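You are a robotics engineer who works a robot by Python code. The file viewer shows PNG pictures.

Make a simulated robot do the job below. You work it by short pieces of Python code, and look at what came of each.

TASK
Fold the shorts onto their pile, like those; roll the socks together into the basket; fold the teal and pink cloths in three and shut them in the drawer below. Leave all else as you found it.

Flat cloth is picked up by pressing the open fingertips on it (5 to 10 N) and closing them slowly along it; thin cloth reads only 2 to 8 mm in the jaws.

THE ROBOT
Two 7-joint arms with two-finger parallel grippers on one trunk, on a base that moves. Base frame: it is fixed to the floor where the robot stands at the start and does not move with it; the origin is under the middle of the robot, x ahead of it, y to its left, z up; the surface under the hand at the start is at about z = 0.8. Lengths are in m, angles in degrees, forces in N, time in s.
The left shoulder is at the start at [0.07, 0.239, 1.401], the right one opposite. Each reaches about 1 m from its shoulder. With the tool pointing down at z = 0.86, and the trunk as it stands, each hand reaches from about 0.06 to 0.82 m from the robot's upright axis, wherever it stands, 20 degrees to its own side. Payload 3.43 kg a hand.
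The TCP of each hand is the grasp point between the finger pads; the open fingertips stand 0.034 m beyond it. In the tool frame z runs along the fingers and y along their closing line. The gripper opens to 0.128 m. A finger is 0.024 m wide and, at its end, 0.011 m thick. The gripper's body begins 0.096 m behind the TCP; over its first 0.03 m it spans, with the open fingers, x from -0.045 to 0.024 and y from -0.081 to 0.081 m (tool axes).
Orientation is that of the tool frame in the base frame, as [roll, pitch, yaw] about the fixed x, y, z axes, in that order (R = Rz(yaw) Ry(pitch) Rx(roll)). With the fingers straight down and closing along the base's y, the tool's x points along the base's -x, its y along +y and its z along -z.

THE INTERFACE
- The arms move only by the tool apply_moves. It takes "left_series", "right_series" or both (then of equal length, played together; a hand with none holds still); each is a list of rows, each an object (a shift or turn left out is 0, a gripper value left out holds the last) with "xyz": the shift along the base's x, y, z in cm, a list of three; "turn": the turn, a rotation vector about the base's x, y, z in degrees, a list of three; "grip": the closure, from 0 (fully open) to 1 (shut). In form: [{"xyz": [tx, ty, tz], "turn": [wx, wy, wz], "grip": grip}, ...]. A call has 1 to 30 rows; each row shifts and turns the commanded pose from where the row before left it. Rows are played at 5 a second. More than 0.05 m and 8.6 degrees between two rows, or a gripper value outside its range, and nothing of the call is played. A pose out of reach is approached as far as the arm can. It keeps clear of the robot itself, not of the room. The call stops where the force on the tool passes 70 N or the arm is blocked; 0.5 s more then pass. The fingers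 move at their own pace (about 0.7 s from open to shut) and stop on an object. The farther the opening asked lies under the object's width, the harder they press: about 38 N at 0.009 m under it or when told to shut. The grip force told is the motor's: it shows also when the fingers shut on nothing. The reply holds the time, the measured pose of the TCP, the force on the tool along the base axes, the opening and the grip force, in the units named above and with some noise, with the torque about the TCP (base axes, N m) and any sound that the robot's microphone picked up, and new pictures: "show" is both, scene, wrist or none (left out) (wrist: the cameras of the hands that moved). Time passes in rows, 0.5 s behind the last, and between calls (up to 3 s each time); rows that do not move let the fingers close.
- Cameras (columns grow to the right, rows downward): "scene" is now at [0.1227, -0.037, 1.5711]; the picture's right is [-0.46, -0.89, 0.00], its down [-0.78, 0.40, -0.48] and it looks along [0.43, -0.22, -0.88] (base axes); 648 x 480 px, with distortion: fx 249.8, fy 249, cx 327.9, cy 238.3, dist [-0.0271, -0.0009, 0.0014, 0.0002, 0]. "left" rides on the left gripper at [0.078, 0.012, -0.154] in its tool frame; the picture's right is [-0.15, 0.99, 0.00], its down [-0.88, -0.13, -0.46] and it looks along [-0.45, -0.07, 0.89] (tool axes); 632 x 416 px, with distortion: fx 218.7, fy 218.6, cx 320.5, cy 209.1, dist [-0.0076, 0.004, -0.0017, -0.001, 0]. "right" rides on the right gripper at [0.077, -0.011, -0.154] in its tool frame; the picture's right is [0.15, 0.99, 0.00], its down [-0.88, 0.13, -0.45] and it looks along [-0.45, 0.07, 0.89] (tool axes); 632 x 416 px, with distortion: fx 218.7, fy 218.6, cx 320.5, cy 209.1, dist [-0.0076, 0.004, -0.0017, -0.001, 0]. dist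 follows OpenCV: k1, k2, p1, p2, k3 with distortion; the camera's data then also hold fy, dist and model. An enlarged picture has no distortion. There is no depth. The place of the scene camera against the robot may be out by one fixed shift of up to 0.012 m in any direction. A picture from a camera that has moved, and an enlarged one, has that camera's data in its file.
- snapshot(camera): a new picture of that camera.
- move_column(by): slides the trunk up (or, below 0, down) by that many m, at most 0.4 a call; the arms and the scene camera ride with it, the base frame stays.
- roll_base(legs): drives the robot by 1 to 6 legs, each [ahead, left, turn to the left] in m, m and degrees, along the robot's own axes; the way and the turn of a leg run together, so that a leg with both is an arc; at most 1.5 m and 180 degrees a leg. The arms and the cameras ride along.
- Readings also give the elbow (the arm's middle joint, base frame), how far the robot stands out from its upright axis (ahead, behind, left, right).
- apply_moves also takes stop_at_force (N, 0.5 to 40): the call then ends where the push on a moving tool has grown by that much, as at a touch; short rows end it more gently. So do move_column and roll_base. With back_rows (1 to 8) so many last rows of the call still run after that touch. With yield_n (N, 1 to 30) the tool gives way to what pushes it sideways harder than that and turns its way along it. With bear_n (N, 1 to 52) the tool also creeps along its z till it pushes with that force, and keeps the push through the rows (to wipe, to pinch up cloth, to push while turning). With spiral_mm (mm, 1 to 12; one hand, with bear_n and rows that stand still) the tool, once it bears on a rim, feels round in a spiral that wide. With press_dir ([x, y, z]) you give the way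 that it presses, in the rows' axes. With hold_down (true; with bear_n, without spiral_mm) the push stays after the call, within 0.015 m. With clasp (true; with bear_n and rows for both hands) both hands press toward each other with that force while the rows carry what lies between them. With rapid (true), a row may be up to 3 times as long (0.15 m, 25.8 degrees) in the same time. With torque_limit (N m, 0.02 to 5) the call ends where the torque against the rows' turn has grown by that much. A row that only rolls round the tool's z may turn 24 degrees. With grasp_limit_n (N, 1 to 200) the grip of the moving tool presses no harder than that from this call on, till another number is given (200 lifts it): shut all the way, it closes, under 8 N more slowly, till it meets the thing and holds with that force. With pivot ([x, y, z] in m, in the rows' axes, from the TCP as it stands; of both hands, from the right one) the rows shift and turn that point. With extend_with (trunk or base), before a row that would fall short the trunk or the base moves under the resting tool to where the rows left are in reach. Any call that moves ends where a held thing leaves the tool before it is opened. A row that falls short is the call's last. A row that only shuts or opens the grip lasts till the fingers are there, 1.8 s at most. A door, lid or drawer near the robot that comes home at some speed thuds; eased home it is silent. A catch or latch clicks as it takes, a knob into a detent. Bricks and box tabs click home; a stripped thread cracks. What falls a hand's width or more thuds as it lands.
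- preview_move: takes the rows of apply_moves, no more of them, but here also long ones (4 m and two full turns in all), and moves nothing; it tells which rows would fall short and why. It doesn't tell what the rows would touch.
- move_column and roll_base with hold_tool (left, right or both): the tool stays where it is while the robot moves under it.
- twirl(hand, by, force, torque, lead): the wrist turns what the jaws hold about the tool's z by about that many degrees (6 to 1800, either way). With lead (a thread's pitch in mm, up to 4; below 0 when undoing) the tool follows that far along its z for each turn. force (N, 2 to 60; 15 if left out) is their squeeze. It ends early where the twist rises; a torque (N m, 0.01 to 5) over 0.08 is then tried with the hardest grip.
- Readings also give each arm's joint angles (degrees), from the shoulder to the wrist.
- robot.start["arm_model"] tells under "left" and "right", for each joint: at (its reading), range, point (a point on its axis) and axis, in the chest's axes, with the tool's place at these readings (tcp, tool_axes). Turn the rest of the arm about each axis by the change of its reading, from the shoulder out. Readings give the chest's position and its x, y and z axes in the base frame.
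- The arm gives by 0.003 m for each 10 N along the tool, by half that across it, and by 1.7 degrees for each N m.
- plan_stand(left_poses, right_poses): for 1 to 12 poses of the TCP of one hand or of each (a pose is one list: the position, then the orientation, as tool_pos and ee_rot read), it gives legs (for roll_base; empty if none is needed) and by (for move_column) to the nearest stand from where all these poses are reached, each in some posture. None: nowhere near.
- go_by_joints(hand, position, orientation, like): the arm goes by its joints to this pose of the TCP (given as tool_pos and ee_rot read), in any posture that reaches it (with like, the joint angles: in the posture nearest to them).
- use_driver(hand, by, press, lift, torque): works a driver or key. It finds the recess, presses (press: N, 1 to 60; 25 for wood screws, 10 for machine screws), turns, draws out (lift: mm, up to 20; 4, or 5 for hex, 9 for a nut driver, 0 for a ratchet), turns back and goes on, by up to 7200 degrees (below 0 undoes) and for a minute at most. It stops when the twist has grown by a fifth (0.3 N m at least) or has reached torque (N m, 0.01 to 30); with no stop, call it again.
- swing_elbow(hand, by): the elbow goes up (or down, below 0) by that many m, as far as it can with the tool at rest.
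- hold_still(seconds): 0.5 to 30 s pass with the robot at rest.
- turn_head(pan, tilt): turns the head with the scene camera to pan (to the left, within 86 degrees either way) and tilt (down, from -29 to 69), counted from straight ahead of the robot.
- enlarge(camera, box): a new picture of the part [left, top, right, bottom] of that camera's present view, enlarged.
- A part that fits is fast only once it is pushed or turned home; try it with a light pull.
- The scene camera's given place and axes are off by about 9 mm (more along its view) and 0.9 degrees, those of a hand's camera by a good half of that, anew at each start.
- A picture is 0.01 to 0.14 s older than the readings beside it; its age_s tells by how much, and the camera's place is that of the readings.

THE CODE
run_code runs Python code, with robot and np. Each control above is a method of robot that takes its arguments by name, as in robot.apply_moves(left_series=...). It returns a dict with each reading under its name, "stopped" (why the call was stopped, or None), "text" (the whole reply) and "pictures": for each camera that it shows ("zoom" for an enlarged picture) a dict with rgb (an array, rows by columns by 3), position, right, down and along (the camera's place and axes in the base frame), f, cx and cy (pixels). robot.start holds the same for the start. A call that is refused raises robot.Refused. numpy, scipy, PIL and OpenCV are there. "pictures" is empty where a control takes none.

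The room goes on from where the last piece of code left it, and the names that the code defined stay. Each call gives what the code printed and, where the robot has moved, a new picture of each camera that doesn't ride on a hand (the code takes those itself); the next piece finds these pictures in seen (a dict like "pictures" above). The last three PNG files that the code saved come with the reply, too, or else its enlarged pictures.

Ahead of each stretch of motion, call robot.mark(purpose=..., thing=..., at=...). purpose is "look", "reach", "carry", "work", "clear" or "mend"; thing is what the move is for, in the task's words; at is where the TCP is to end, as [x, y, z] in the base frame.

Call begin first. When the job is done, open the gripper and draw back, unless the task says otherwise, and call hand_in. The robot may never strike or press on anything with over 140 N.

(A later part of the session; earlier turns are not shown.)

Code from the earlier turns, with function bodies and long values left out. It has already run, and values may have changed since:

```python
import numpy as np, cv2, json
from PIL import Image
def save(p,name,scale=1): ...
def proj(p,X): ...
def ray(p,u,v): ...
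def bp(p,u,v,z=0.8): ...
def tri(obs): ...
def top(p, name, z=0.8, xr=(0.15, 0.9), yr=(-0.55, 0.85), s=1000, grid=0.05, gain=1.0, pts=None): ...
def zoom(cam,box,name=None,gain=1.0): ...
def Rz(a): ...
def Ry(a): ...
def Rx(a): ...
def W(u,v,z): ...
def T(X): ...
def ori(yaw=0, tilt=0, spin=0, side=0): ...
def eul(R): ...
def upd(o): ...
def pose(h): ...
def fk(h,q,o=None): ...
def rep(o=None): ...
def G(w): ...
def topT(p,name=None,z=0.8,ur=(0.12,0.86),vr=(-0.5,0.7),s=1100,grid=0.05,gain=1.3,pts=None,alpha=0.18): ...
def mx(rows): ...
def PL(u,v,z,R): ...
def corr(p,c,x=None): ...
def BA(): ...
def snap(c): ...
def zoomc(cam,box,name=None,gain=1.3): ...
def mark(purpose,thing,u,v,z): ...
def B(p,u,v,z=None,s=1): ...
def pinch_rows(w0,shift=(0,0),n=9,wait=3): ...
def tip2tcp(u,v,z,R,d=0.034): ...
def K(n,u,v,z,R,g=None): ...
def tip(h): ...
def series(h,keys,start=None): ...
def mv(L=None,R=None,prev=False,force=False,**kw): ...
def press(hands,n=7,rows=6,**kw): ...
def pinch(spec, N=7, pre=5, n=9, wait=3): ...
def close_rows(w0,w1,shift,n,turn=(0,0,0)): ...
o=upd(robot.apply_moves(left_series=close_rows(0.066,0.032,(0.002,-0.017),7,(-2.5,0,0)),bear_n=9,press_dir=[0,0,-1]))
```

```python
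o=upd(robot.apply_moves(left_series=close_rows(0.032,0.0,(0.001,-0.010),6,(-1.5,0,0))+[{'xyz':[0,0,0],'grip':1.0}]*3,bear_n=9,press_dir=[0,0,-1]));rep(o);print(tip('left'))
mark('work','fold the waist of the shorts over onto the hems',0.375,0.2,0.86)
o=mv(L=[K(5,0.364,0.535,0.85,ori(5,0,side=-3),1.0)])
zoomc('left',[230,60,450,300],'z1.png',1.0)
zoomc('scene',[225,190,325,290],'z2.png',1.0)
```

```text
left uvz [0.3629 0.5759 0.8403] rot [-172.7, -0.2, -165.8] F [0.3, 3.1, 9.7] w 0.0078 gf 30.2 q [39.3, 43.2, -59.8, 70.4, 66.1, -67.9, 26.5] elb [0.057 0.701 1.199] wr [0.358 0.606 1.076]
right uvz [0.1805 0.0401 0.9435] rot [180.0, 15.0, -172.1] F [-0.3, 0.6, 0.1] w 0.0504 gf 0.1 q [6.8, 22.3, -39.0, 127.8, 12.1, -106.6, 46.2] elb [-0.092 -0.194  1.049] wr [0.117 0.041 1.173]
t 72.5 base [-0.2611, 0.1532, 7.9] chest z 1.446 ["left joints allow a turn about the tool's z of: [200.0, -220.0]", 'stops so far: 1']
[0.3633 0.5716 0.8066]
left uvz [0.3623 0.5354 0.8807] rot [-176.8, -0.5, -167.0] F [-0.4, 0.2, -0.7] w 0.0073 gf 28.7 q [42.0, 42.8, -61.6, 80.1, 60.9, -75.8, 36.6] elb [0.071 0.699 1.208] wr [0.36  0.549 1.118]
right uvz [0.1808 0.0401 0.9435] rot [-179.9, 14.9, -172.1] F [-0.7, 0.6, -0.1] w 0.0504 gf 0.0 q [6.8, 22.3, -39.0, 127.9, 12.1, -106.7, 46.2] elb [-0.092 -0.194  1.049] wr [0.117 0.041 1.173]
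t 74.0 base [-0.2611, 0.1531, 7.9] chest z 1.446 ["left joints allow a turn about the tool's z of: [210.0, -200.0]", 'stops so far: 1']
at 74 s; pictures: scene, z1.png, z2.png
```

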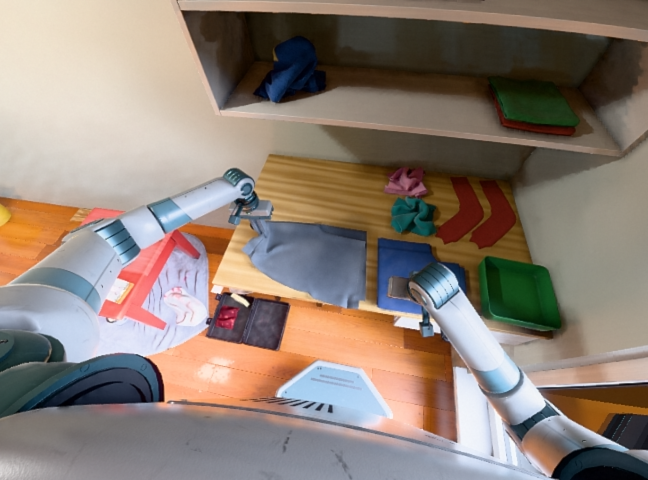

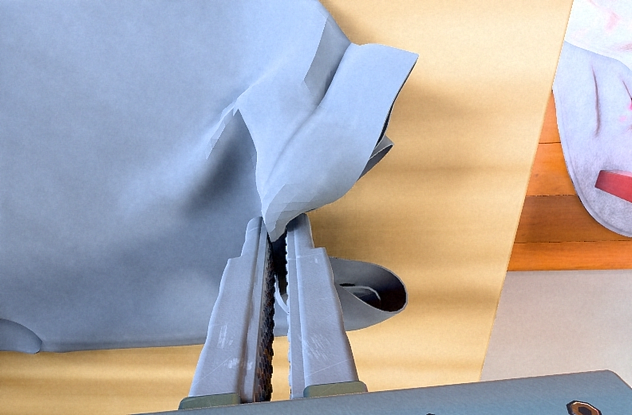

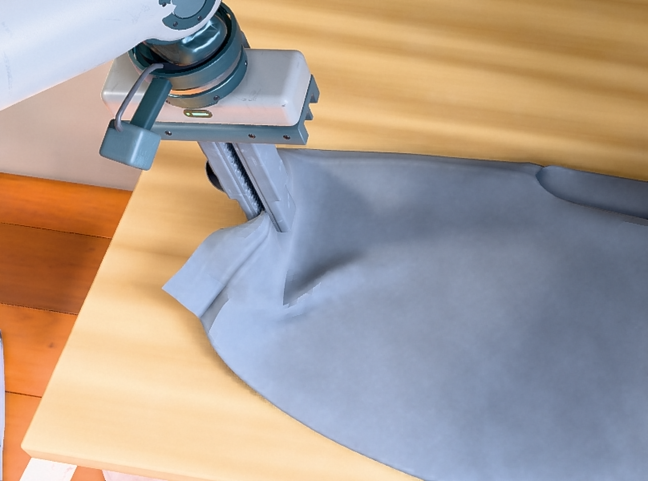

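```python
Lk=[K(4,0.368,0.465,0.91,ori(3,3,side=3),1.0),K(4,0.372,0.385,0.975,ori(0,6,side=10)),K(5,0.375,0.30,0.92,ori(0,10,side=18)),K(4,0.378,0.24,0.86,ori(0,12,side=24))]
o=mv(L=Lk)
Z=zoomc('scene',[265,185,395,315],'z2.png',1.0)
topT(Z,'t0.png',z=0.812,ur=(0.1,0.56),vr=(0.0,0.5),s=1800,gain=1)
save(snap('left'),'l.png',1.5)
```

```text
left uvz [0.3714 0.2253 0.89  ] rot [155.7, 12.1, -172.5] F [-0.3, -0.1, -1.5] w 0.0073 gf 28.0 q [50.1, 3.6, -81.7, 69.9, 30.3, -99.1, 68.7] elb [0.168 0.422 1.174] wr [0.323 0.13  1.102]
right uvz [0.1809 0.0388 0.9432] rot [180.0, 15.0, -172.1] F [-0.9, 0.1, -0.6] w 0.0504 gf 0.0 q [6.7, 22.3, -39.0, 127.9, 12.0, -106.7, 46.3] elb [-0.092 -0.195  1.048] wr [0.117 0.04  1.172]
t 78.4 base [-0.2611, 0.1532, 7.9] chest z 1.446 ["left joints allow a turn about the tool's z of: [260.0, -130.0]", 'stops so far: 1']
at 79 s; pictures: scene, z2.png, t0.png, l.png
```

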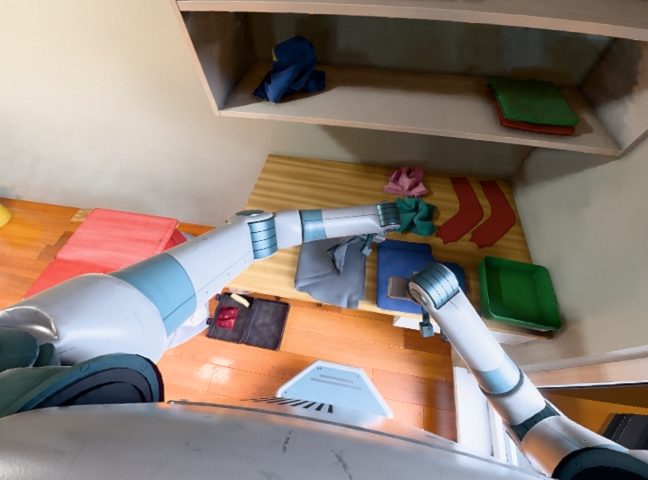

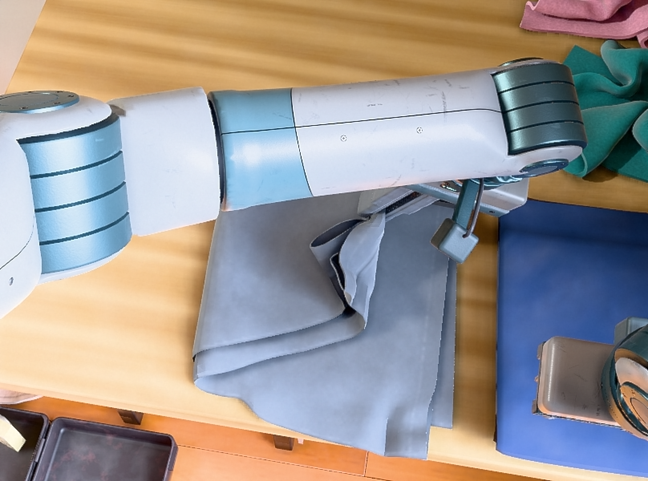

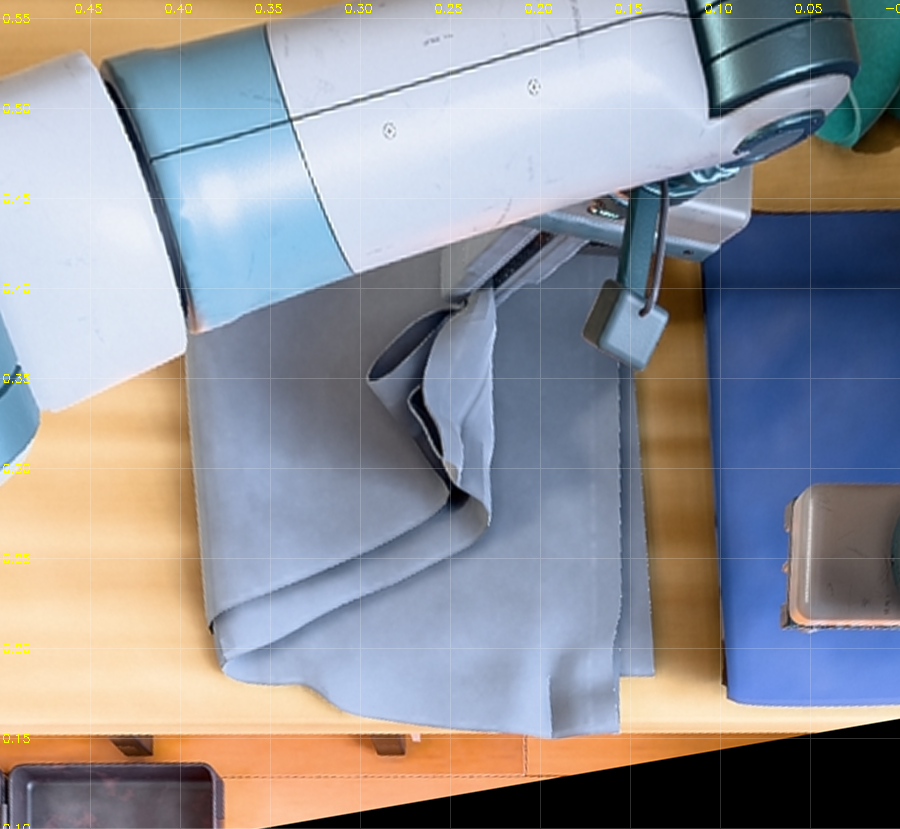

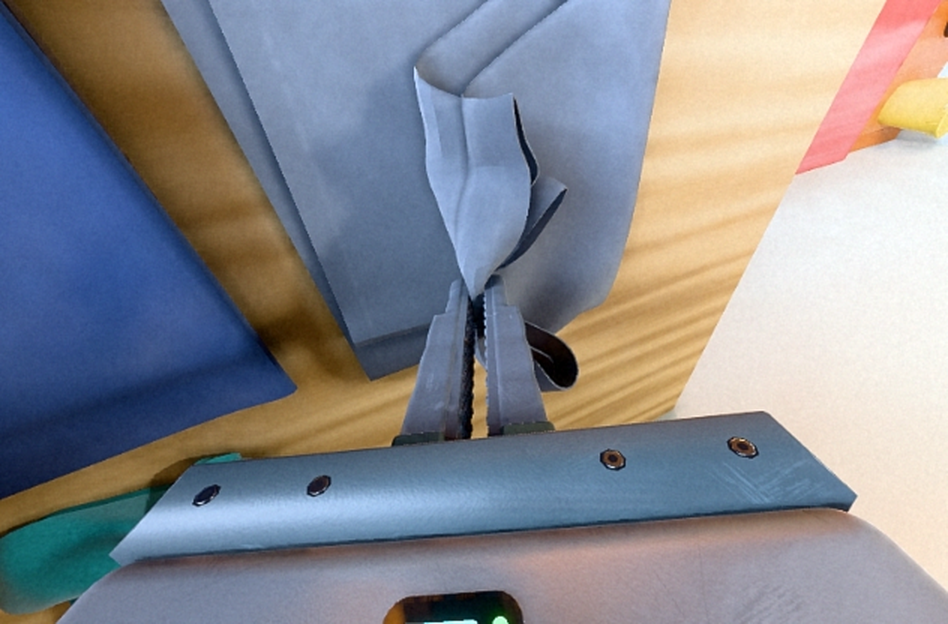

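```python
Lk=[K(6,0.38,0.185,0.838,ori(0,12,side=42),1.0)]
ok=mv(L=Lk,prev=True)
if not ok:
    Lk=[K(6,0.38,0.185,0.838,ori(0,20,side=32),1.0)]
o=mv(L=Lk)
Rr=pose('left')[1]
mark('clear','the shorts',0.38,0.14,0.92)
o=mv(L=[K(2,0.38,0.18,0.839,Rr,G(0.03)),K(3,0.38,0.15,0.85,Rr,G(0.04)),K(5,0.385,0.14,0.91,ori(0,15,side=15))])
Z=zoomc('scene',[265,185,395,315],'z2.png',1.0)
topT(Z,'t0.png',z=0.812,ur=(0.1,0.56),vr=(0.0,0.5),s=1800,gain=1)
save(snap('left'),'l.png',1.5)
```

```text
6 {'left_series': (1.4, 2.96)} left hand would fall short: row 6 (row 6: the arm is stretched; short by 0.008 m and 3.0 degrees; the last pose is in reach with the trunk moved by -0.15 m; with extend_with the robot looks for a place from which the rows are in reach)
left uvz [0.3701 0.1672 0.8645] rot [148.1, 19.9, -172.2] F [-1.0, 0.1, -2.2] w 0.0073 gf 27.2 q [48.3, -9.5, -86.6, 51.9, 21.4, -97.1, 74.4] elb [0.148 0.324 1.17 ] wr [0.3   0.044 1.055]
right uvz [0.1808 0.0385 0.9431] rot [180.0, 14.9, -172.1] F [-0.2, 0.2, -0.2] w 0.0504 gf 0.0 q [6.8, 22.3, -39.0, 127.9, 12.0, -106.7, 46.3] elb [-0.092 -0.196  1.048] wr [0.117 0.039 1.173]
t 81.3 base [-0.2611, 0.1532, 7.9] chest z 1.446 ["left joints allow a turn about the tool's z of: [260.0, -110.0]", 'stops so far: 1']
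left uvz [0.3771 0.1316 0.9423] rot [165.1, 15.2, -171.9] F [-0.6, 0.1, -2.0] w 0.0403 gf 0.0 q [51.9, -2.0, -77.6, 72.1, 30.5, -98.4, 71.0] elb [0.176 0.38  1.188] wr [0.315 0.072 1.164]
right uvz [0.1808 0.0385 0.9431] rot [179.9, 14.9, -172.1] F [0.3, 0.2, 0.1] w 0.0504 gf 0.0 q [6.7, 22.3, -39.0, 127.9, 12.0, -106.6, 46.3] elb [-0.092 -0.196  1.048] wr [0.117 0.039 1.172]
t 84.0 base [-0.2611, 0.1532, 7.9] chest z 1.4461 ["left joints allow a turn about the tool's z of: [260.0, -120.0]", 'stops so far: 1']
at 84 s; pictures: scene, z2.png, t0.png, l.png
```

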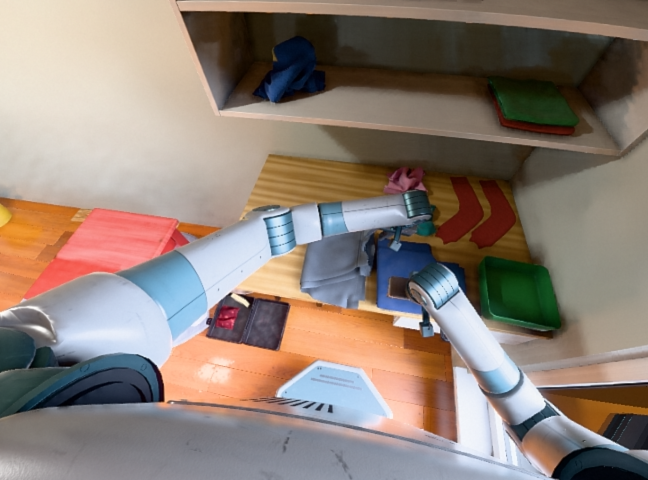

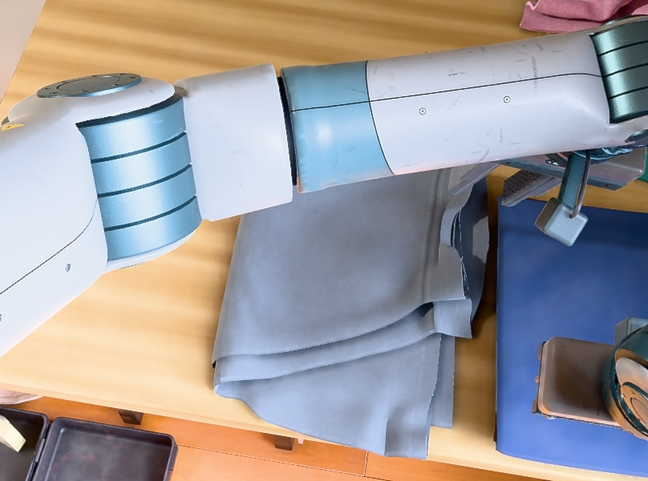

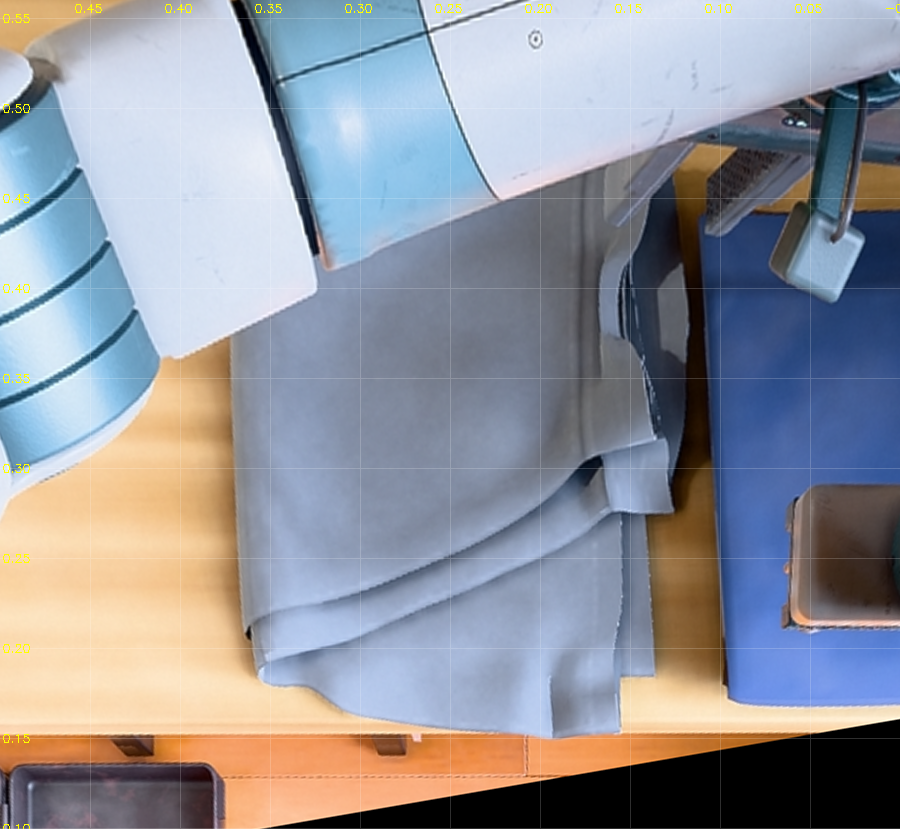

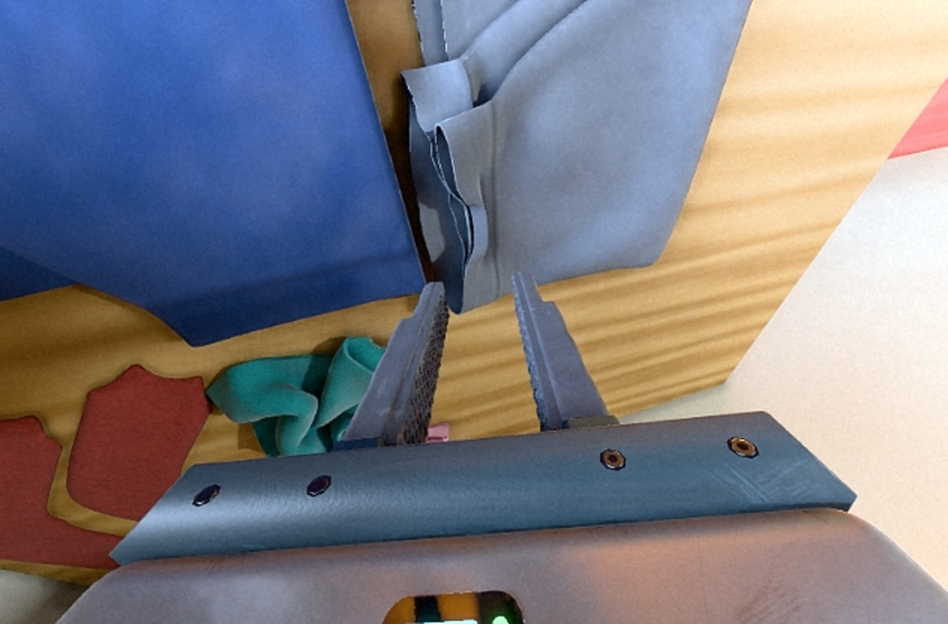

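```python
mark('reach','the folded edge of the shorts',0.25,0.35,0.84)
Lk=[K(9,0.433,0.352,0.865,ori(0,3,side=-6),G(0.062))]
Rk=[K(9,0.25,0.35,0.865,ori(0,10,side=-6),G(0.062))]
o=mv(L=Lk,R=Rk)
L6=snap('left');R6=snap('right')
a=topT(L6,None,z=0.808,ur=(0.25,0.55),vr=(0.2,0.48),s=2200,gain=0.9,grid=0.025);b=topT(R6,None,z=0.808,ur=(0.12,0.42),vr=(0.2,0.48),s=2200,gain=0.9,grid=0.025)
Image.fromarray(np.hstack([a[:659],b[:659]])).save('t1.png')
save(np.hstack([L6['rgb'],R6['rgb']]),'l.png',1.2)
```

```text
left uvz [0.4307 0.3565 0.898 ] rot [-173.7, 2.9, -172.0] F [-0.5, 0.3, 0.2] w 0.0622 gf 0.1 q [48.1, 24.4, -63.1, 72.2, 55.2, -77.9, 40.1] elb [0.146 0.58  1.187] wr [0.416 0.383 1.134]
right uvz [0.2444 0.3551 0.8986] rot [-174.2, 10.1, -172.2] F [-0.4, -0.2, -0.1] w 0.0624 gf 0.1 q [48.4, -8.7, -89.0, 76.3, 37.6, -92.4, 86.2] elb [0.15  0.047 1.168] wr [0.2   0.38  1.131]
t 88.8 base [-0.2611, 0.1532, 7.9] chest z 1.4458 ["left joints allow a turn about the tool's z of: [220.0, -150.0]", "right joints allow a turn about the tool's z of: [90.0, -280.0]", 'stops so far: 1']
at 89 s; pictures: scene, t1.png, l.png
```

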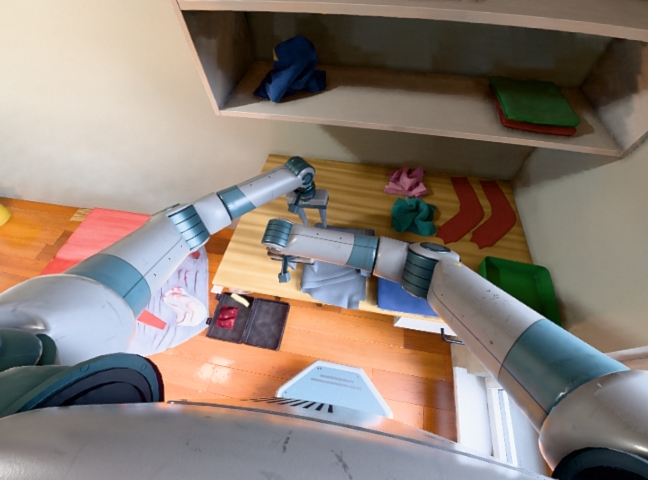

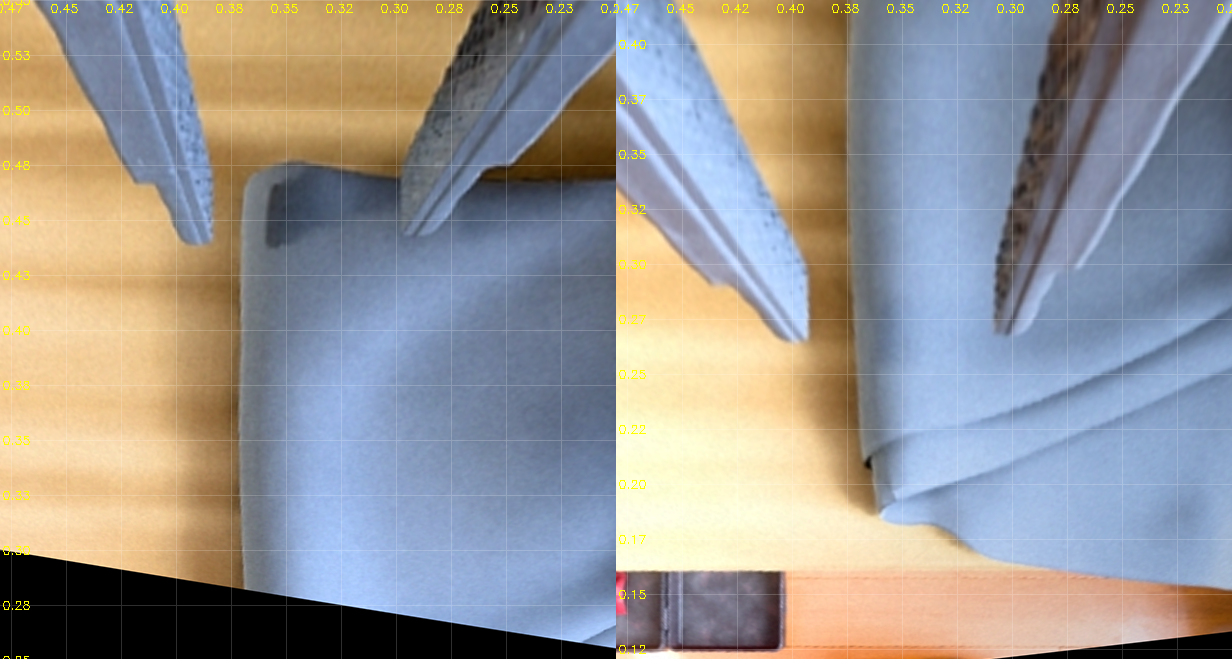

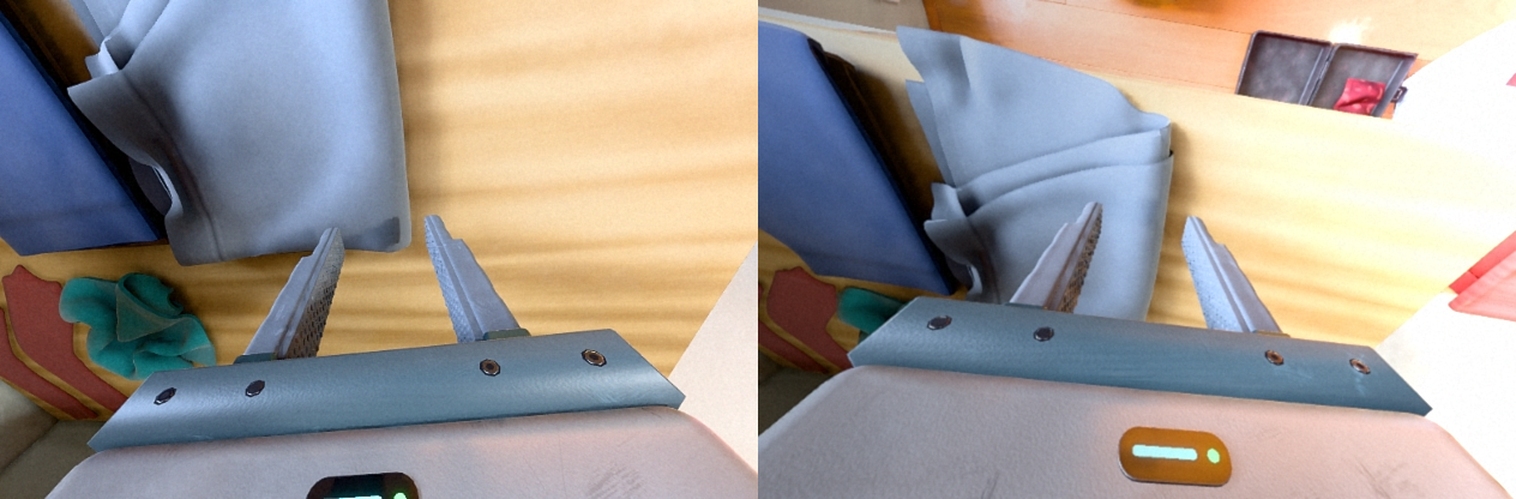

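```python
o=mv(L=[K(5,0.428,0.351,0.815,ori(0,3,side=-6))],R=[K(5,0.247,0.351,0.816,ori(0,10,side=-6))])
o=upd(robot.apply_moves(**press(['left','right'],rows=7),bear_n=9,press_dir=[0,0,-1]));print(tip('left'),tip('right'),o['left_wrist_force'],o['right_wrist_force'])
rows=close_rows(0.062,0.022,(0,-0.019),8,(-3,0,0))+close_rows(0.022,0.0,(0,-0.003),3)+[{'xyz':[0,0,0],'grip':1.0}]*3
o=upd(robot.apply_moves(left_series=rows,right_series=rows,bear_n=9,press_dir=[0,0,-1]));rep(o);print(tip('left'),tip('right'))
save(np.hstack([snap('left')['rgb'],snap('right')['rgb']]),'l.png',1.2)
```

```text
left uvz [0.4266 0.3543 0.8491] rot [-174.2, 2.7, -172.1] F [-0.9, 0.1, 0.3] w 0.0622 gf 0.1 q [46.4, 21.9, -65.0, 65.3, 54.2, -72.5, 37.6] elb [0.142 0.562 1.173] wr [0.413 0.379 1.086]
right uvz [0.2411 0.3552 0.8486] rot [-173.7, 10.1, -172.1] F [-0.5, 0.7, 0.6] w 0.0624 gf 0.1 q [45.2, -10.2, -90.7, 68.7, 34.9, -86.8, 84.2] elb [0.131 0.058 1.153] wr [0.198 0.382 1.081]
t 90.9 base [-0.2611, 0.1532, 7.9] chest z 1.4461 ["left joints allow a turn about the tool's z of: [220.0, -140.0]", "right joints allow a turn about the tool's z of: [80.0, -270.0]", 'stops so far: 1']
[0.4284 0.35   0.805 ] [0.2473 0.3514 0.8065] [-2.7, 0.7, 9.6] [0.0, -0.8, 9.4]
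left uvz [0.4256 0.3316 0.8438] rot [-170.9, 2.7, -172.1] F [-3.5, 1.5, 7.7] w 0.0118 gf 36.4 q [45.6, 20.1, -63.7, 63.4, 55.5, -70.6, 35.9] elb [0.14  0.549 1.168] wr [0.412 0.369 1.079]
right uvz [0.2413 0.335  0.843 ] rot [-170.9, 10.2, -171.3] F [-0.6, 3.6, 10.7] w 0.0104 gf 36.2 q [44.9, -9.1, -91.1, 69.0, 34.3, -88.4, 83.4] elb [0.129 0.05  1.15 ] wr [0.197 0.373 1.074]
t 95.6 base [-0.2611, 0.1532, 7.9] chest z 1.4461 ["left joints allow a turn about the tool's z of: [210.0, -150.0]", "right joints allow a turn about the tool's z of: [90.0, -270.0]", 'stops so far: 1']
[0.4272 0.3263 0.8103] [0.2474 0.3297 0.81  ]
at 96 s; pictures: scene, l.png
```

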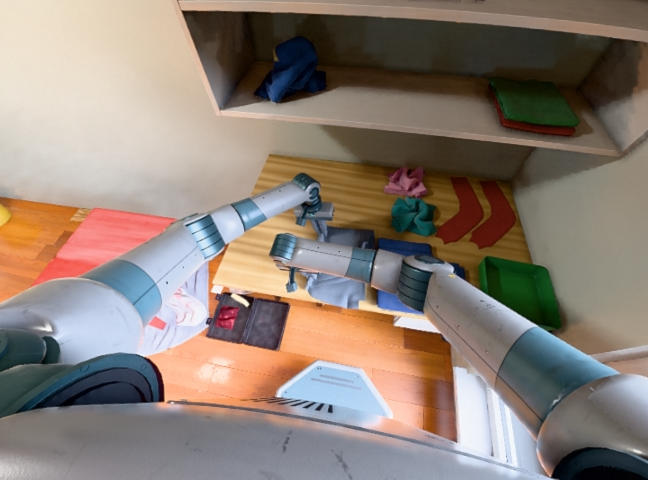

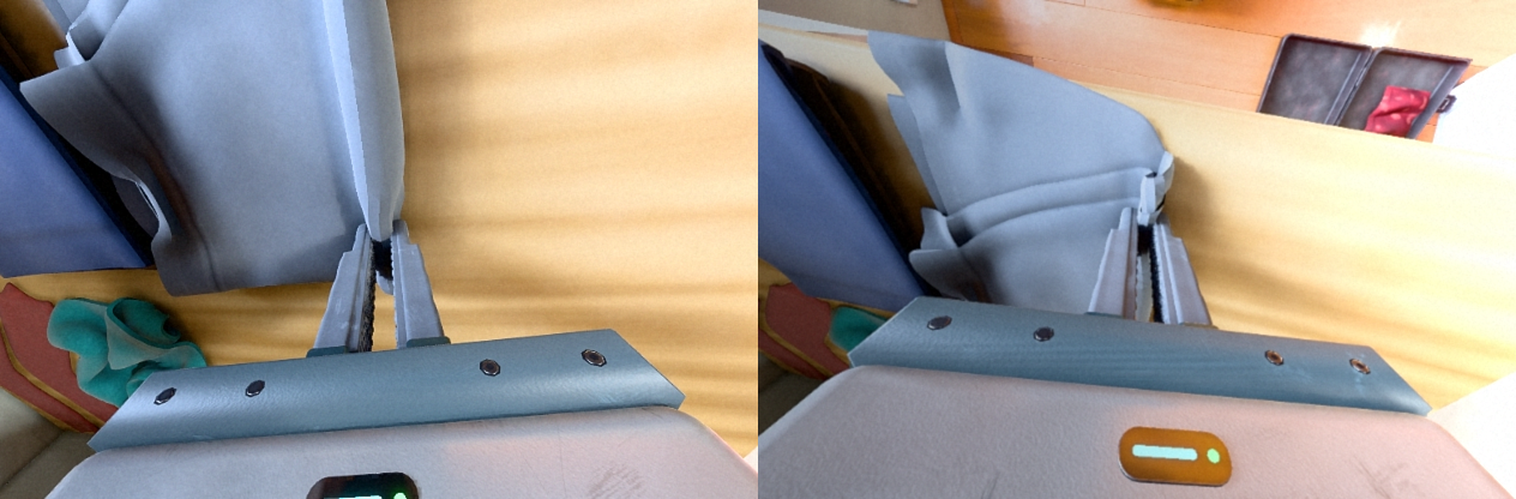

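```python
def two(n,c,z,a,tilt,sl=0,sr=0,d=0.09,g=1.0):
    e=np.array([np.cos(np.radians(a)),np.sin(np.radians(a))])*d
    return K(n,c[0]+e[0],c[1]+e[1],z,ori(0,tilt,spin=a,side=sl),g),K(n,c[0]-e[0],c[1]-e[1],z,ori(0,tilt+ (7 if a<20 else 0),spin=a,side=sr),g)
ks=[two(4,(0.337,0.275),0.872,0,6,-6,-6),two(6,(0.34,0.16),0.99,8,16,0,0),two(6,(0.36,0.10),1.065,40,26,-3,5),two(9,(0.425,-0.025),1.075,92.5,30,-5,8)]
Lk=[k[0] for k in ks];Rk=[k[1] for k in ks]
mark('carry','the folded shorts onto their pile',0.21,0.06,0.87)
if mv(L=Lk,R=Rk,prev=True):
    o=mv(L=Lk,R=Rk)
    save(np.hstack([snap('left')['rgb'],snap('right')['rgb']]),'l.png',1.2)
    zoomc('scene',[300,140,520,330],'z2.png',1.0)
```

```text
25 {'left_series': (3.08, 5.82), 'right_series': (3.14, 5.91)} every row is in reach
left uvz [0.4048 0.0638 1.1005] rot [-150.5, -5.6, -82.1] F [-2.0, -2.7, -2.9] w 0.0109 gf 31.0 q [41.9, -7.9, -49.4, 92.5, 7.5, -102.4, 144.6] elb [0.134 0.342 1.148] wr [0.286 0.085 1.307]
right uvz [ 0.412  -0.1241  1.0995] rot [-149.6, 5.8, -75.9] F [-0.6, 4.2, -0.5] w 0.0073 gf 24.8 q [80.5, 58.8, -100.5, 112.0, 53.6, -52.5, -28.1] elb [ 0.082 -0.404  1.399] wr [ 0.292 -0.157  1.304]
t 101.7 base [-0.2611, 0.1532, 7.9] chest z 1.4466 ["left joints allow a turn about the tool's z of: [360.0, -30.0]", "right joints allow a turn about the tool's z of: [290.0, -170.0]", 'stops so far: 1']
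at 103 s; pictures: scene, l.png, z2.png
```

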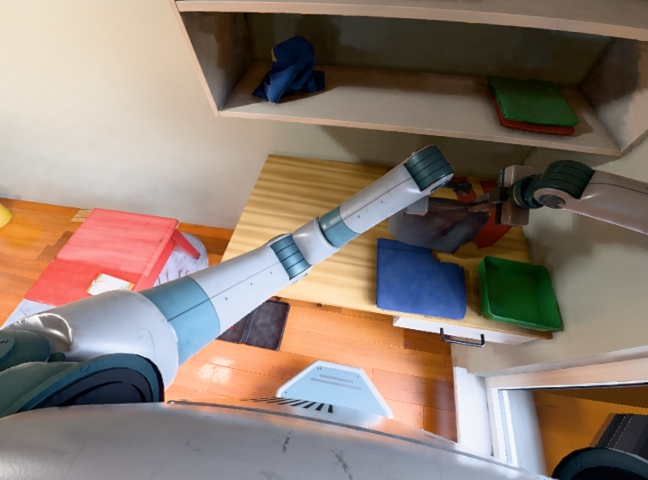

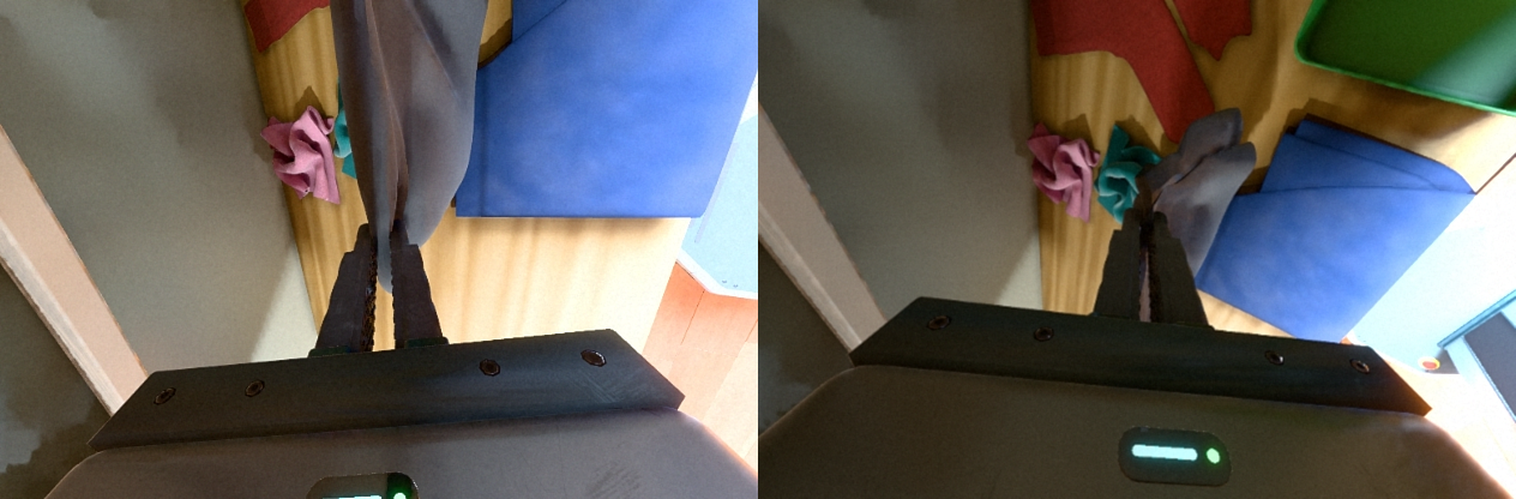

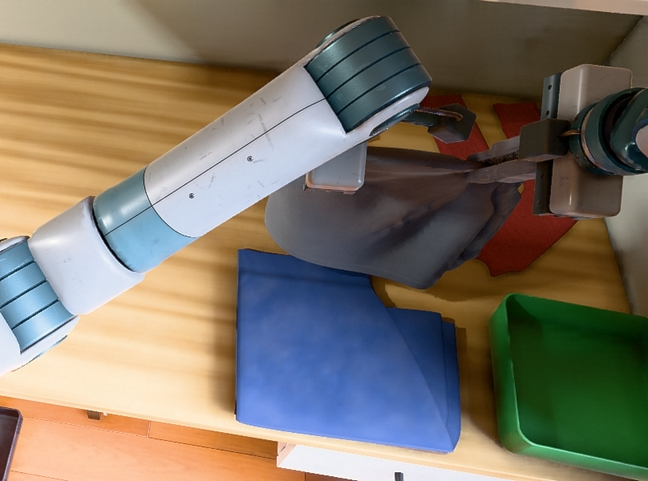

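```python
Za=zoomc('scene',[380,170,490,265],'z1.png',1.8)
Zb=zoomc('right',[290,60,450,260],'z2.png',1.8)
Zc=zoomc('left',[240,0,440,240],'z3.png',1.5)
```

```text
at 103 s; pictures: z1.png, z2.png, z3.png
```

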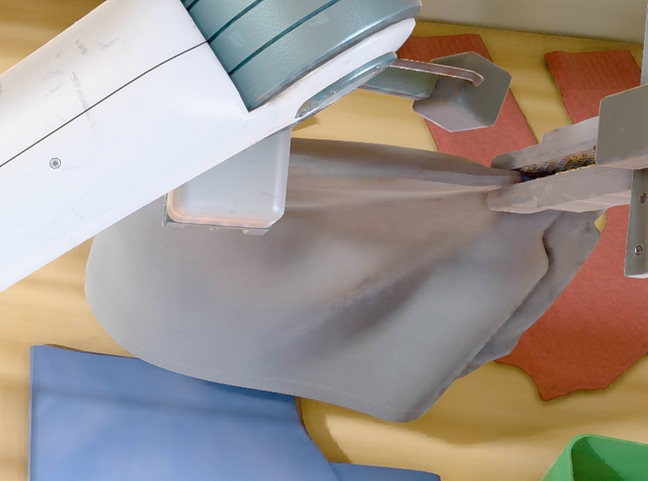

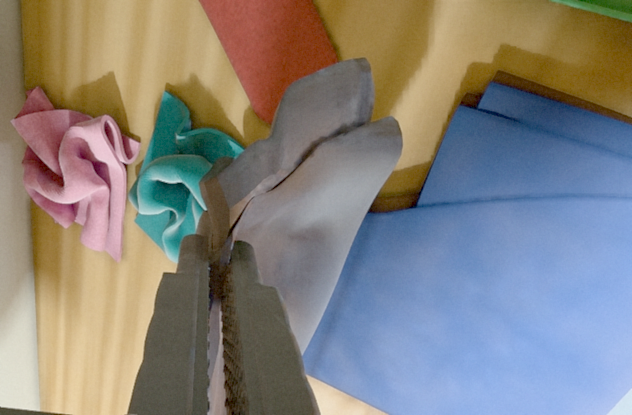

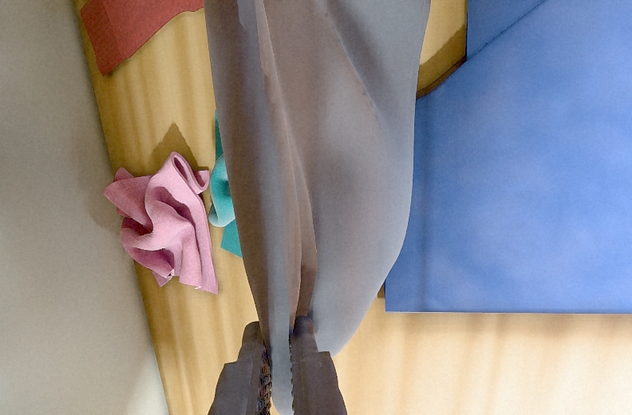

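```python
ks=[two(3,(0.405,-0.029),1.04,92.5,30,-5,8),two(6,(0.312,-0.032),0.955,92.5,30,-4,7),two(6,(0.235,-0.035),0.877,92.5,32,-3,5)]
Lk=[k[0] for k in ks];Rk=[k[1] for k in ks]
o=mv(L=Lk,R=Rk)
save(np.hstack([snap('left')['rgb'],snap('right')['rgb']]),'l.png',1.2)
Z=zoomc('scene',[345,200,505,335],'z2.png',1.2)
topT(Z,'t0.png',z=0.835,ur=(0.1,0.56),vr=(-0.3,0.2),s=1800,gain=1.2)
```

```text
left uvz [0.2129 0.0582 0.9062] rot [-147.9, -3.8, -81.8] F [-1.7, -1.0, -1.1] w 0.0106 gf 31.3 q [11.6, -4.1, -61.4, 99.2, -18.4, -89.5, 151.0] elb [-0.065  0.366  1.033] wr [0.085 0.072 1.107]
right uvz [ 0.2202 -0.1273  0.9068] rot [-147.9, 3.0, -77.5] F [-1.0, 2.9, 0.0] w 0.0073 gf 24.3 q [48.4, 62.1, -103.9, 121.9, 4.3, -53.9, 1.9] elb [-0.    -0.418  1.288] wr [ 0.093 -0.147  1.108]
t 106.8 base [-0.2611, 0.1532, 7.9] chest z 1.4457 ["left joints allow a turn about the tool's z of: [360.0, -10.0]", "right joints allow a turn about the tool's z of: [290.0, -200.0]", 'stops so far: 1']
at 108 s; pictures: scene, l.png, z2.png, t0.png
```

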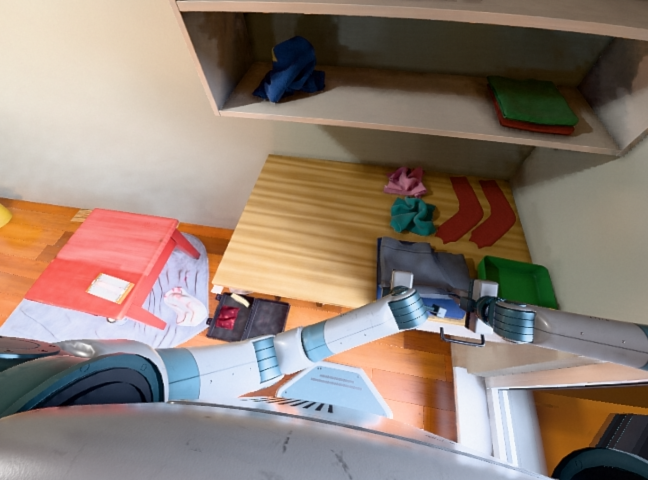

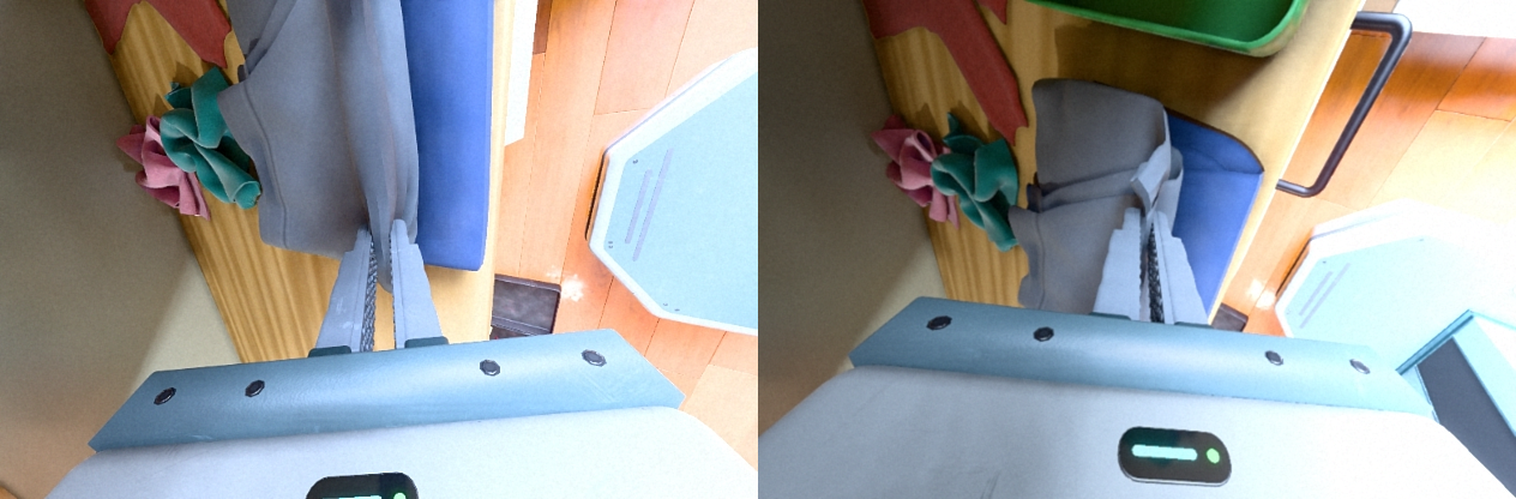

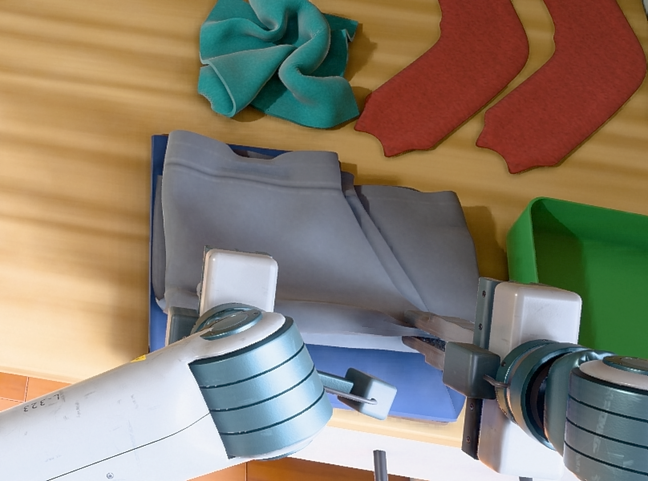

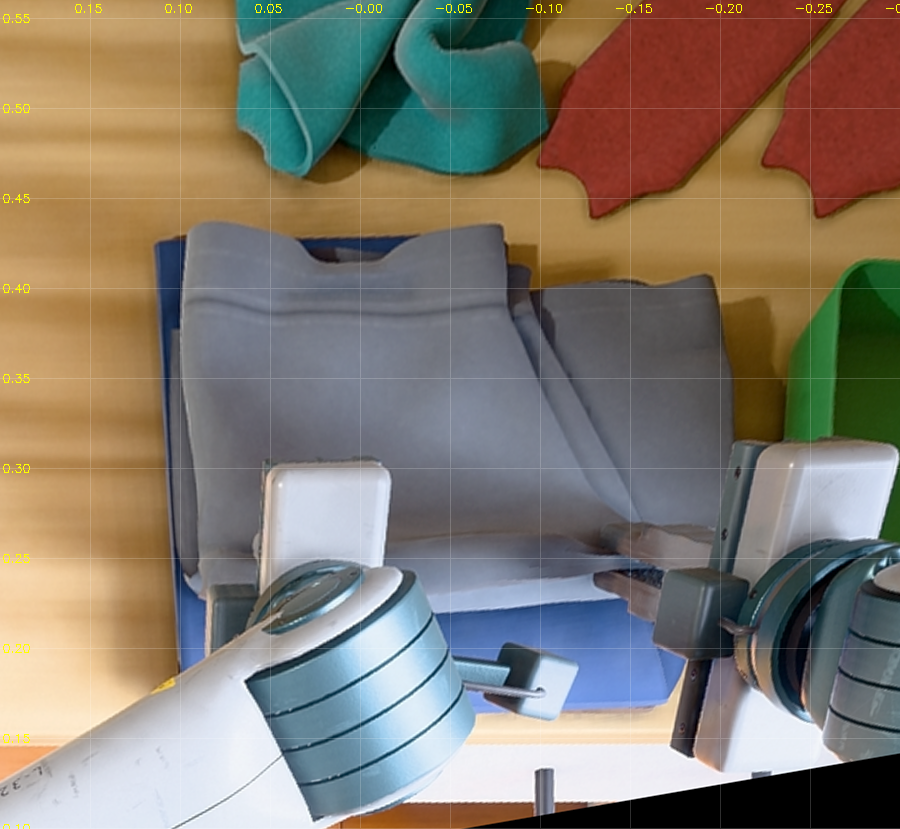

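```python
ks=[two(5,(0.203,-0.031),0.845,92.5,30,-3,5)]
o=mv(L=[k[0] for k in ks],R=[k[1] for k in ks])
mark('clear','the folded shorts',0.2,0.2,0.95)
ks=[two(3,(0.192,-0.031),0.852,92.5,28,-3,5,g=G(0.04)),two(3,(0.18,-0.031),0.885,92.5,25,-3,5,g=G(0.045))]
Lk=[k[0] for k in ks]+[K(9,0.27,0.30,0.94,ori(0,20,spin=25))]
Rk=[k[1] for k in ks]+[K(9,0.30,-0.14,0.93,ori(0,25,spin=30))]
mv(L=Lk,R=Rk,prev=True)
o=mv(L=Lk,R=Rk)
save(np.hstack([snap('left')['rgb'],snap('right')['rgb']]),'l.png',1.2)
Z=zoomc('scene',[345,200,505,335],'z2.png',1.2)
topT(Z,'t0.png',z=0.835,ur=(0.1,0.56),vr=(-0.3,0.2),s=1800,gain=1.2)
```

```text
left uvz [0.1825 0.0611 0.8744] rot [-149.8, -3.9, -81.4] F [-0.4, -1.0, 1.2] w 0.0109 gf 31.6 q [7.9, -3.4, -62.1, 97.8, -19.8, -87.0, 152.6] elb [-0.092  0.372  1.027] wr [0.061 0.074 1.079]
right uvz [ 0.1921 -0.1235  0.8759] rot [-149.1, 2.9, -77.6] F [2.5, 2.4, 4.6] w 0.0076 gf 25.8 q [44.6, 60.6, -105.5, 120.3, -0.6, -54.1, 5.5] elb [-0.005 -0.411  1.271] wr [ 0.069 -0.142  1.079]
t 110.0 base [-0.261, 0.1532, 7.9] chest z 1.4463 ["left joints allow a turn about the tool's z of: [360.0, -20.0]", "right joints allow a turn about the tool's z of: [290.0, -200.0]", 'stops so far: 1']
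15 {'left_series': (3.98, 7.51), 'right_series': (1.85, 6.96)} every row is in reach
left uvz [0.2584 0.302  0.9705] rot [-171.7, 18.1, -145.8] F [-1.6, 0.6, -1.1] w 0.0448 gf 0.1 q [28.8, 27.5, -58.7, 120.9, 21.9, -100.9, 89.5] elb [0.04 0.6  1.11] wr [0.175 0.301 1.194]
right uvz [ 0.2842 -0.1389  0.9591] rot [-167.2, 21.4, -139.3] F [-0.2, 0.1, -0.7] w 0.0448 gf 0.1 q [51.0, 60.8, -88.7, 119.5, 31.1, -62.4, 43.5] elb [ 0.02  -0.41   1.298] wr [ 0.182 -0.14   1.175]
t 114.4 base [-0.2611, 0.1532, 7.9] chest z 1.4462 ["left joints allow a turn about the tool's z of: [330.0, -130.0]", "right joints allow a turn about the tool's z of: [220.0, -250.0]", 'stops so far: 1']
at 114 s; pictures: scene, l.png, z2.png, t0.png
```

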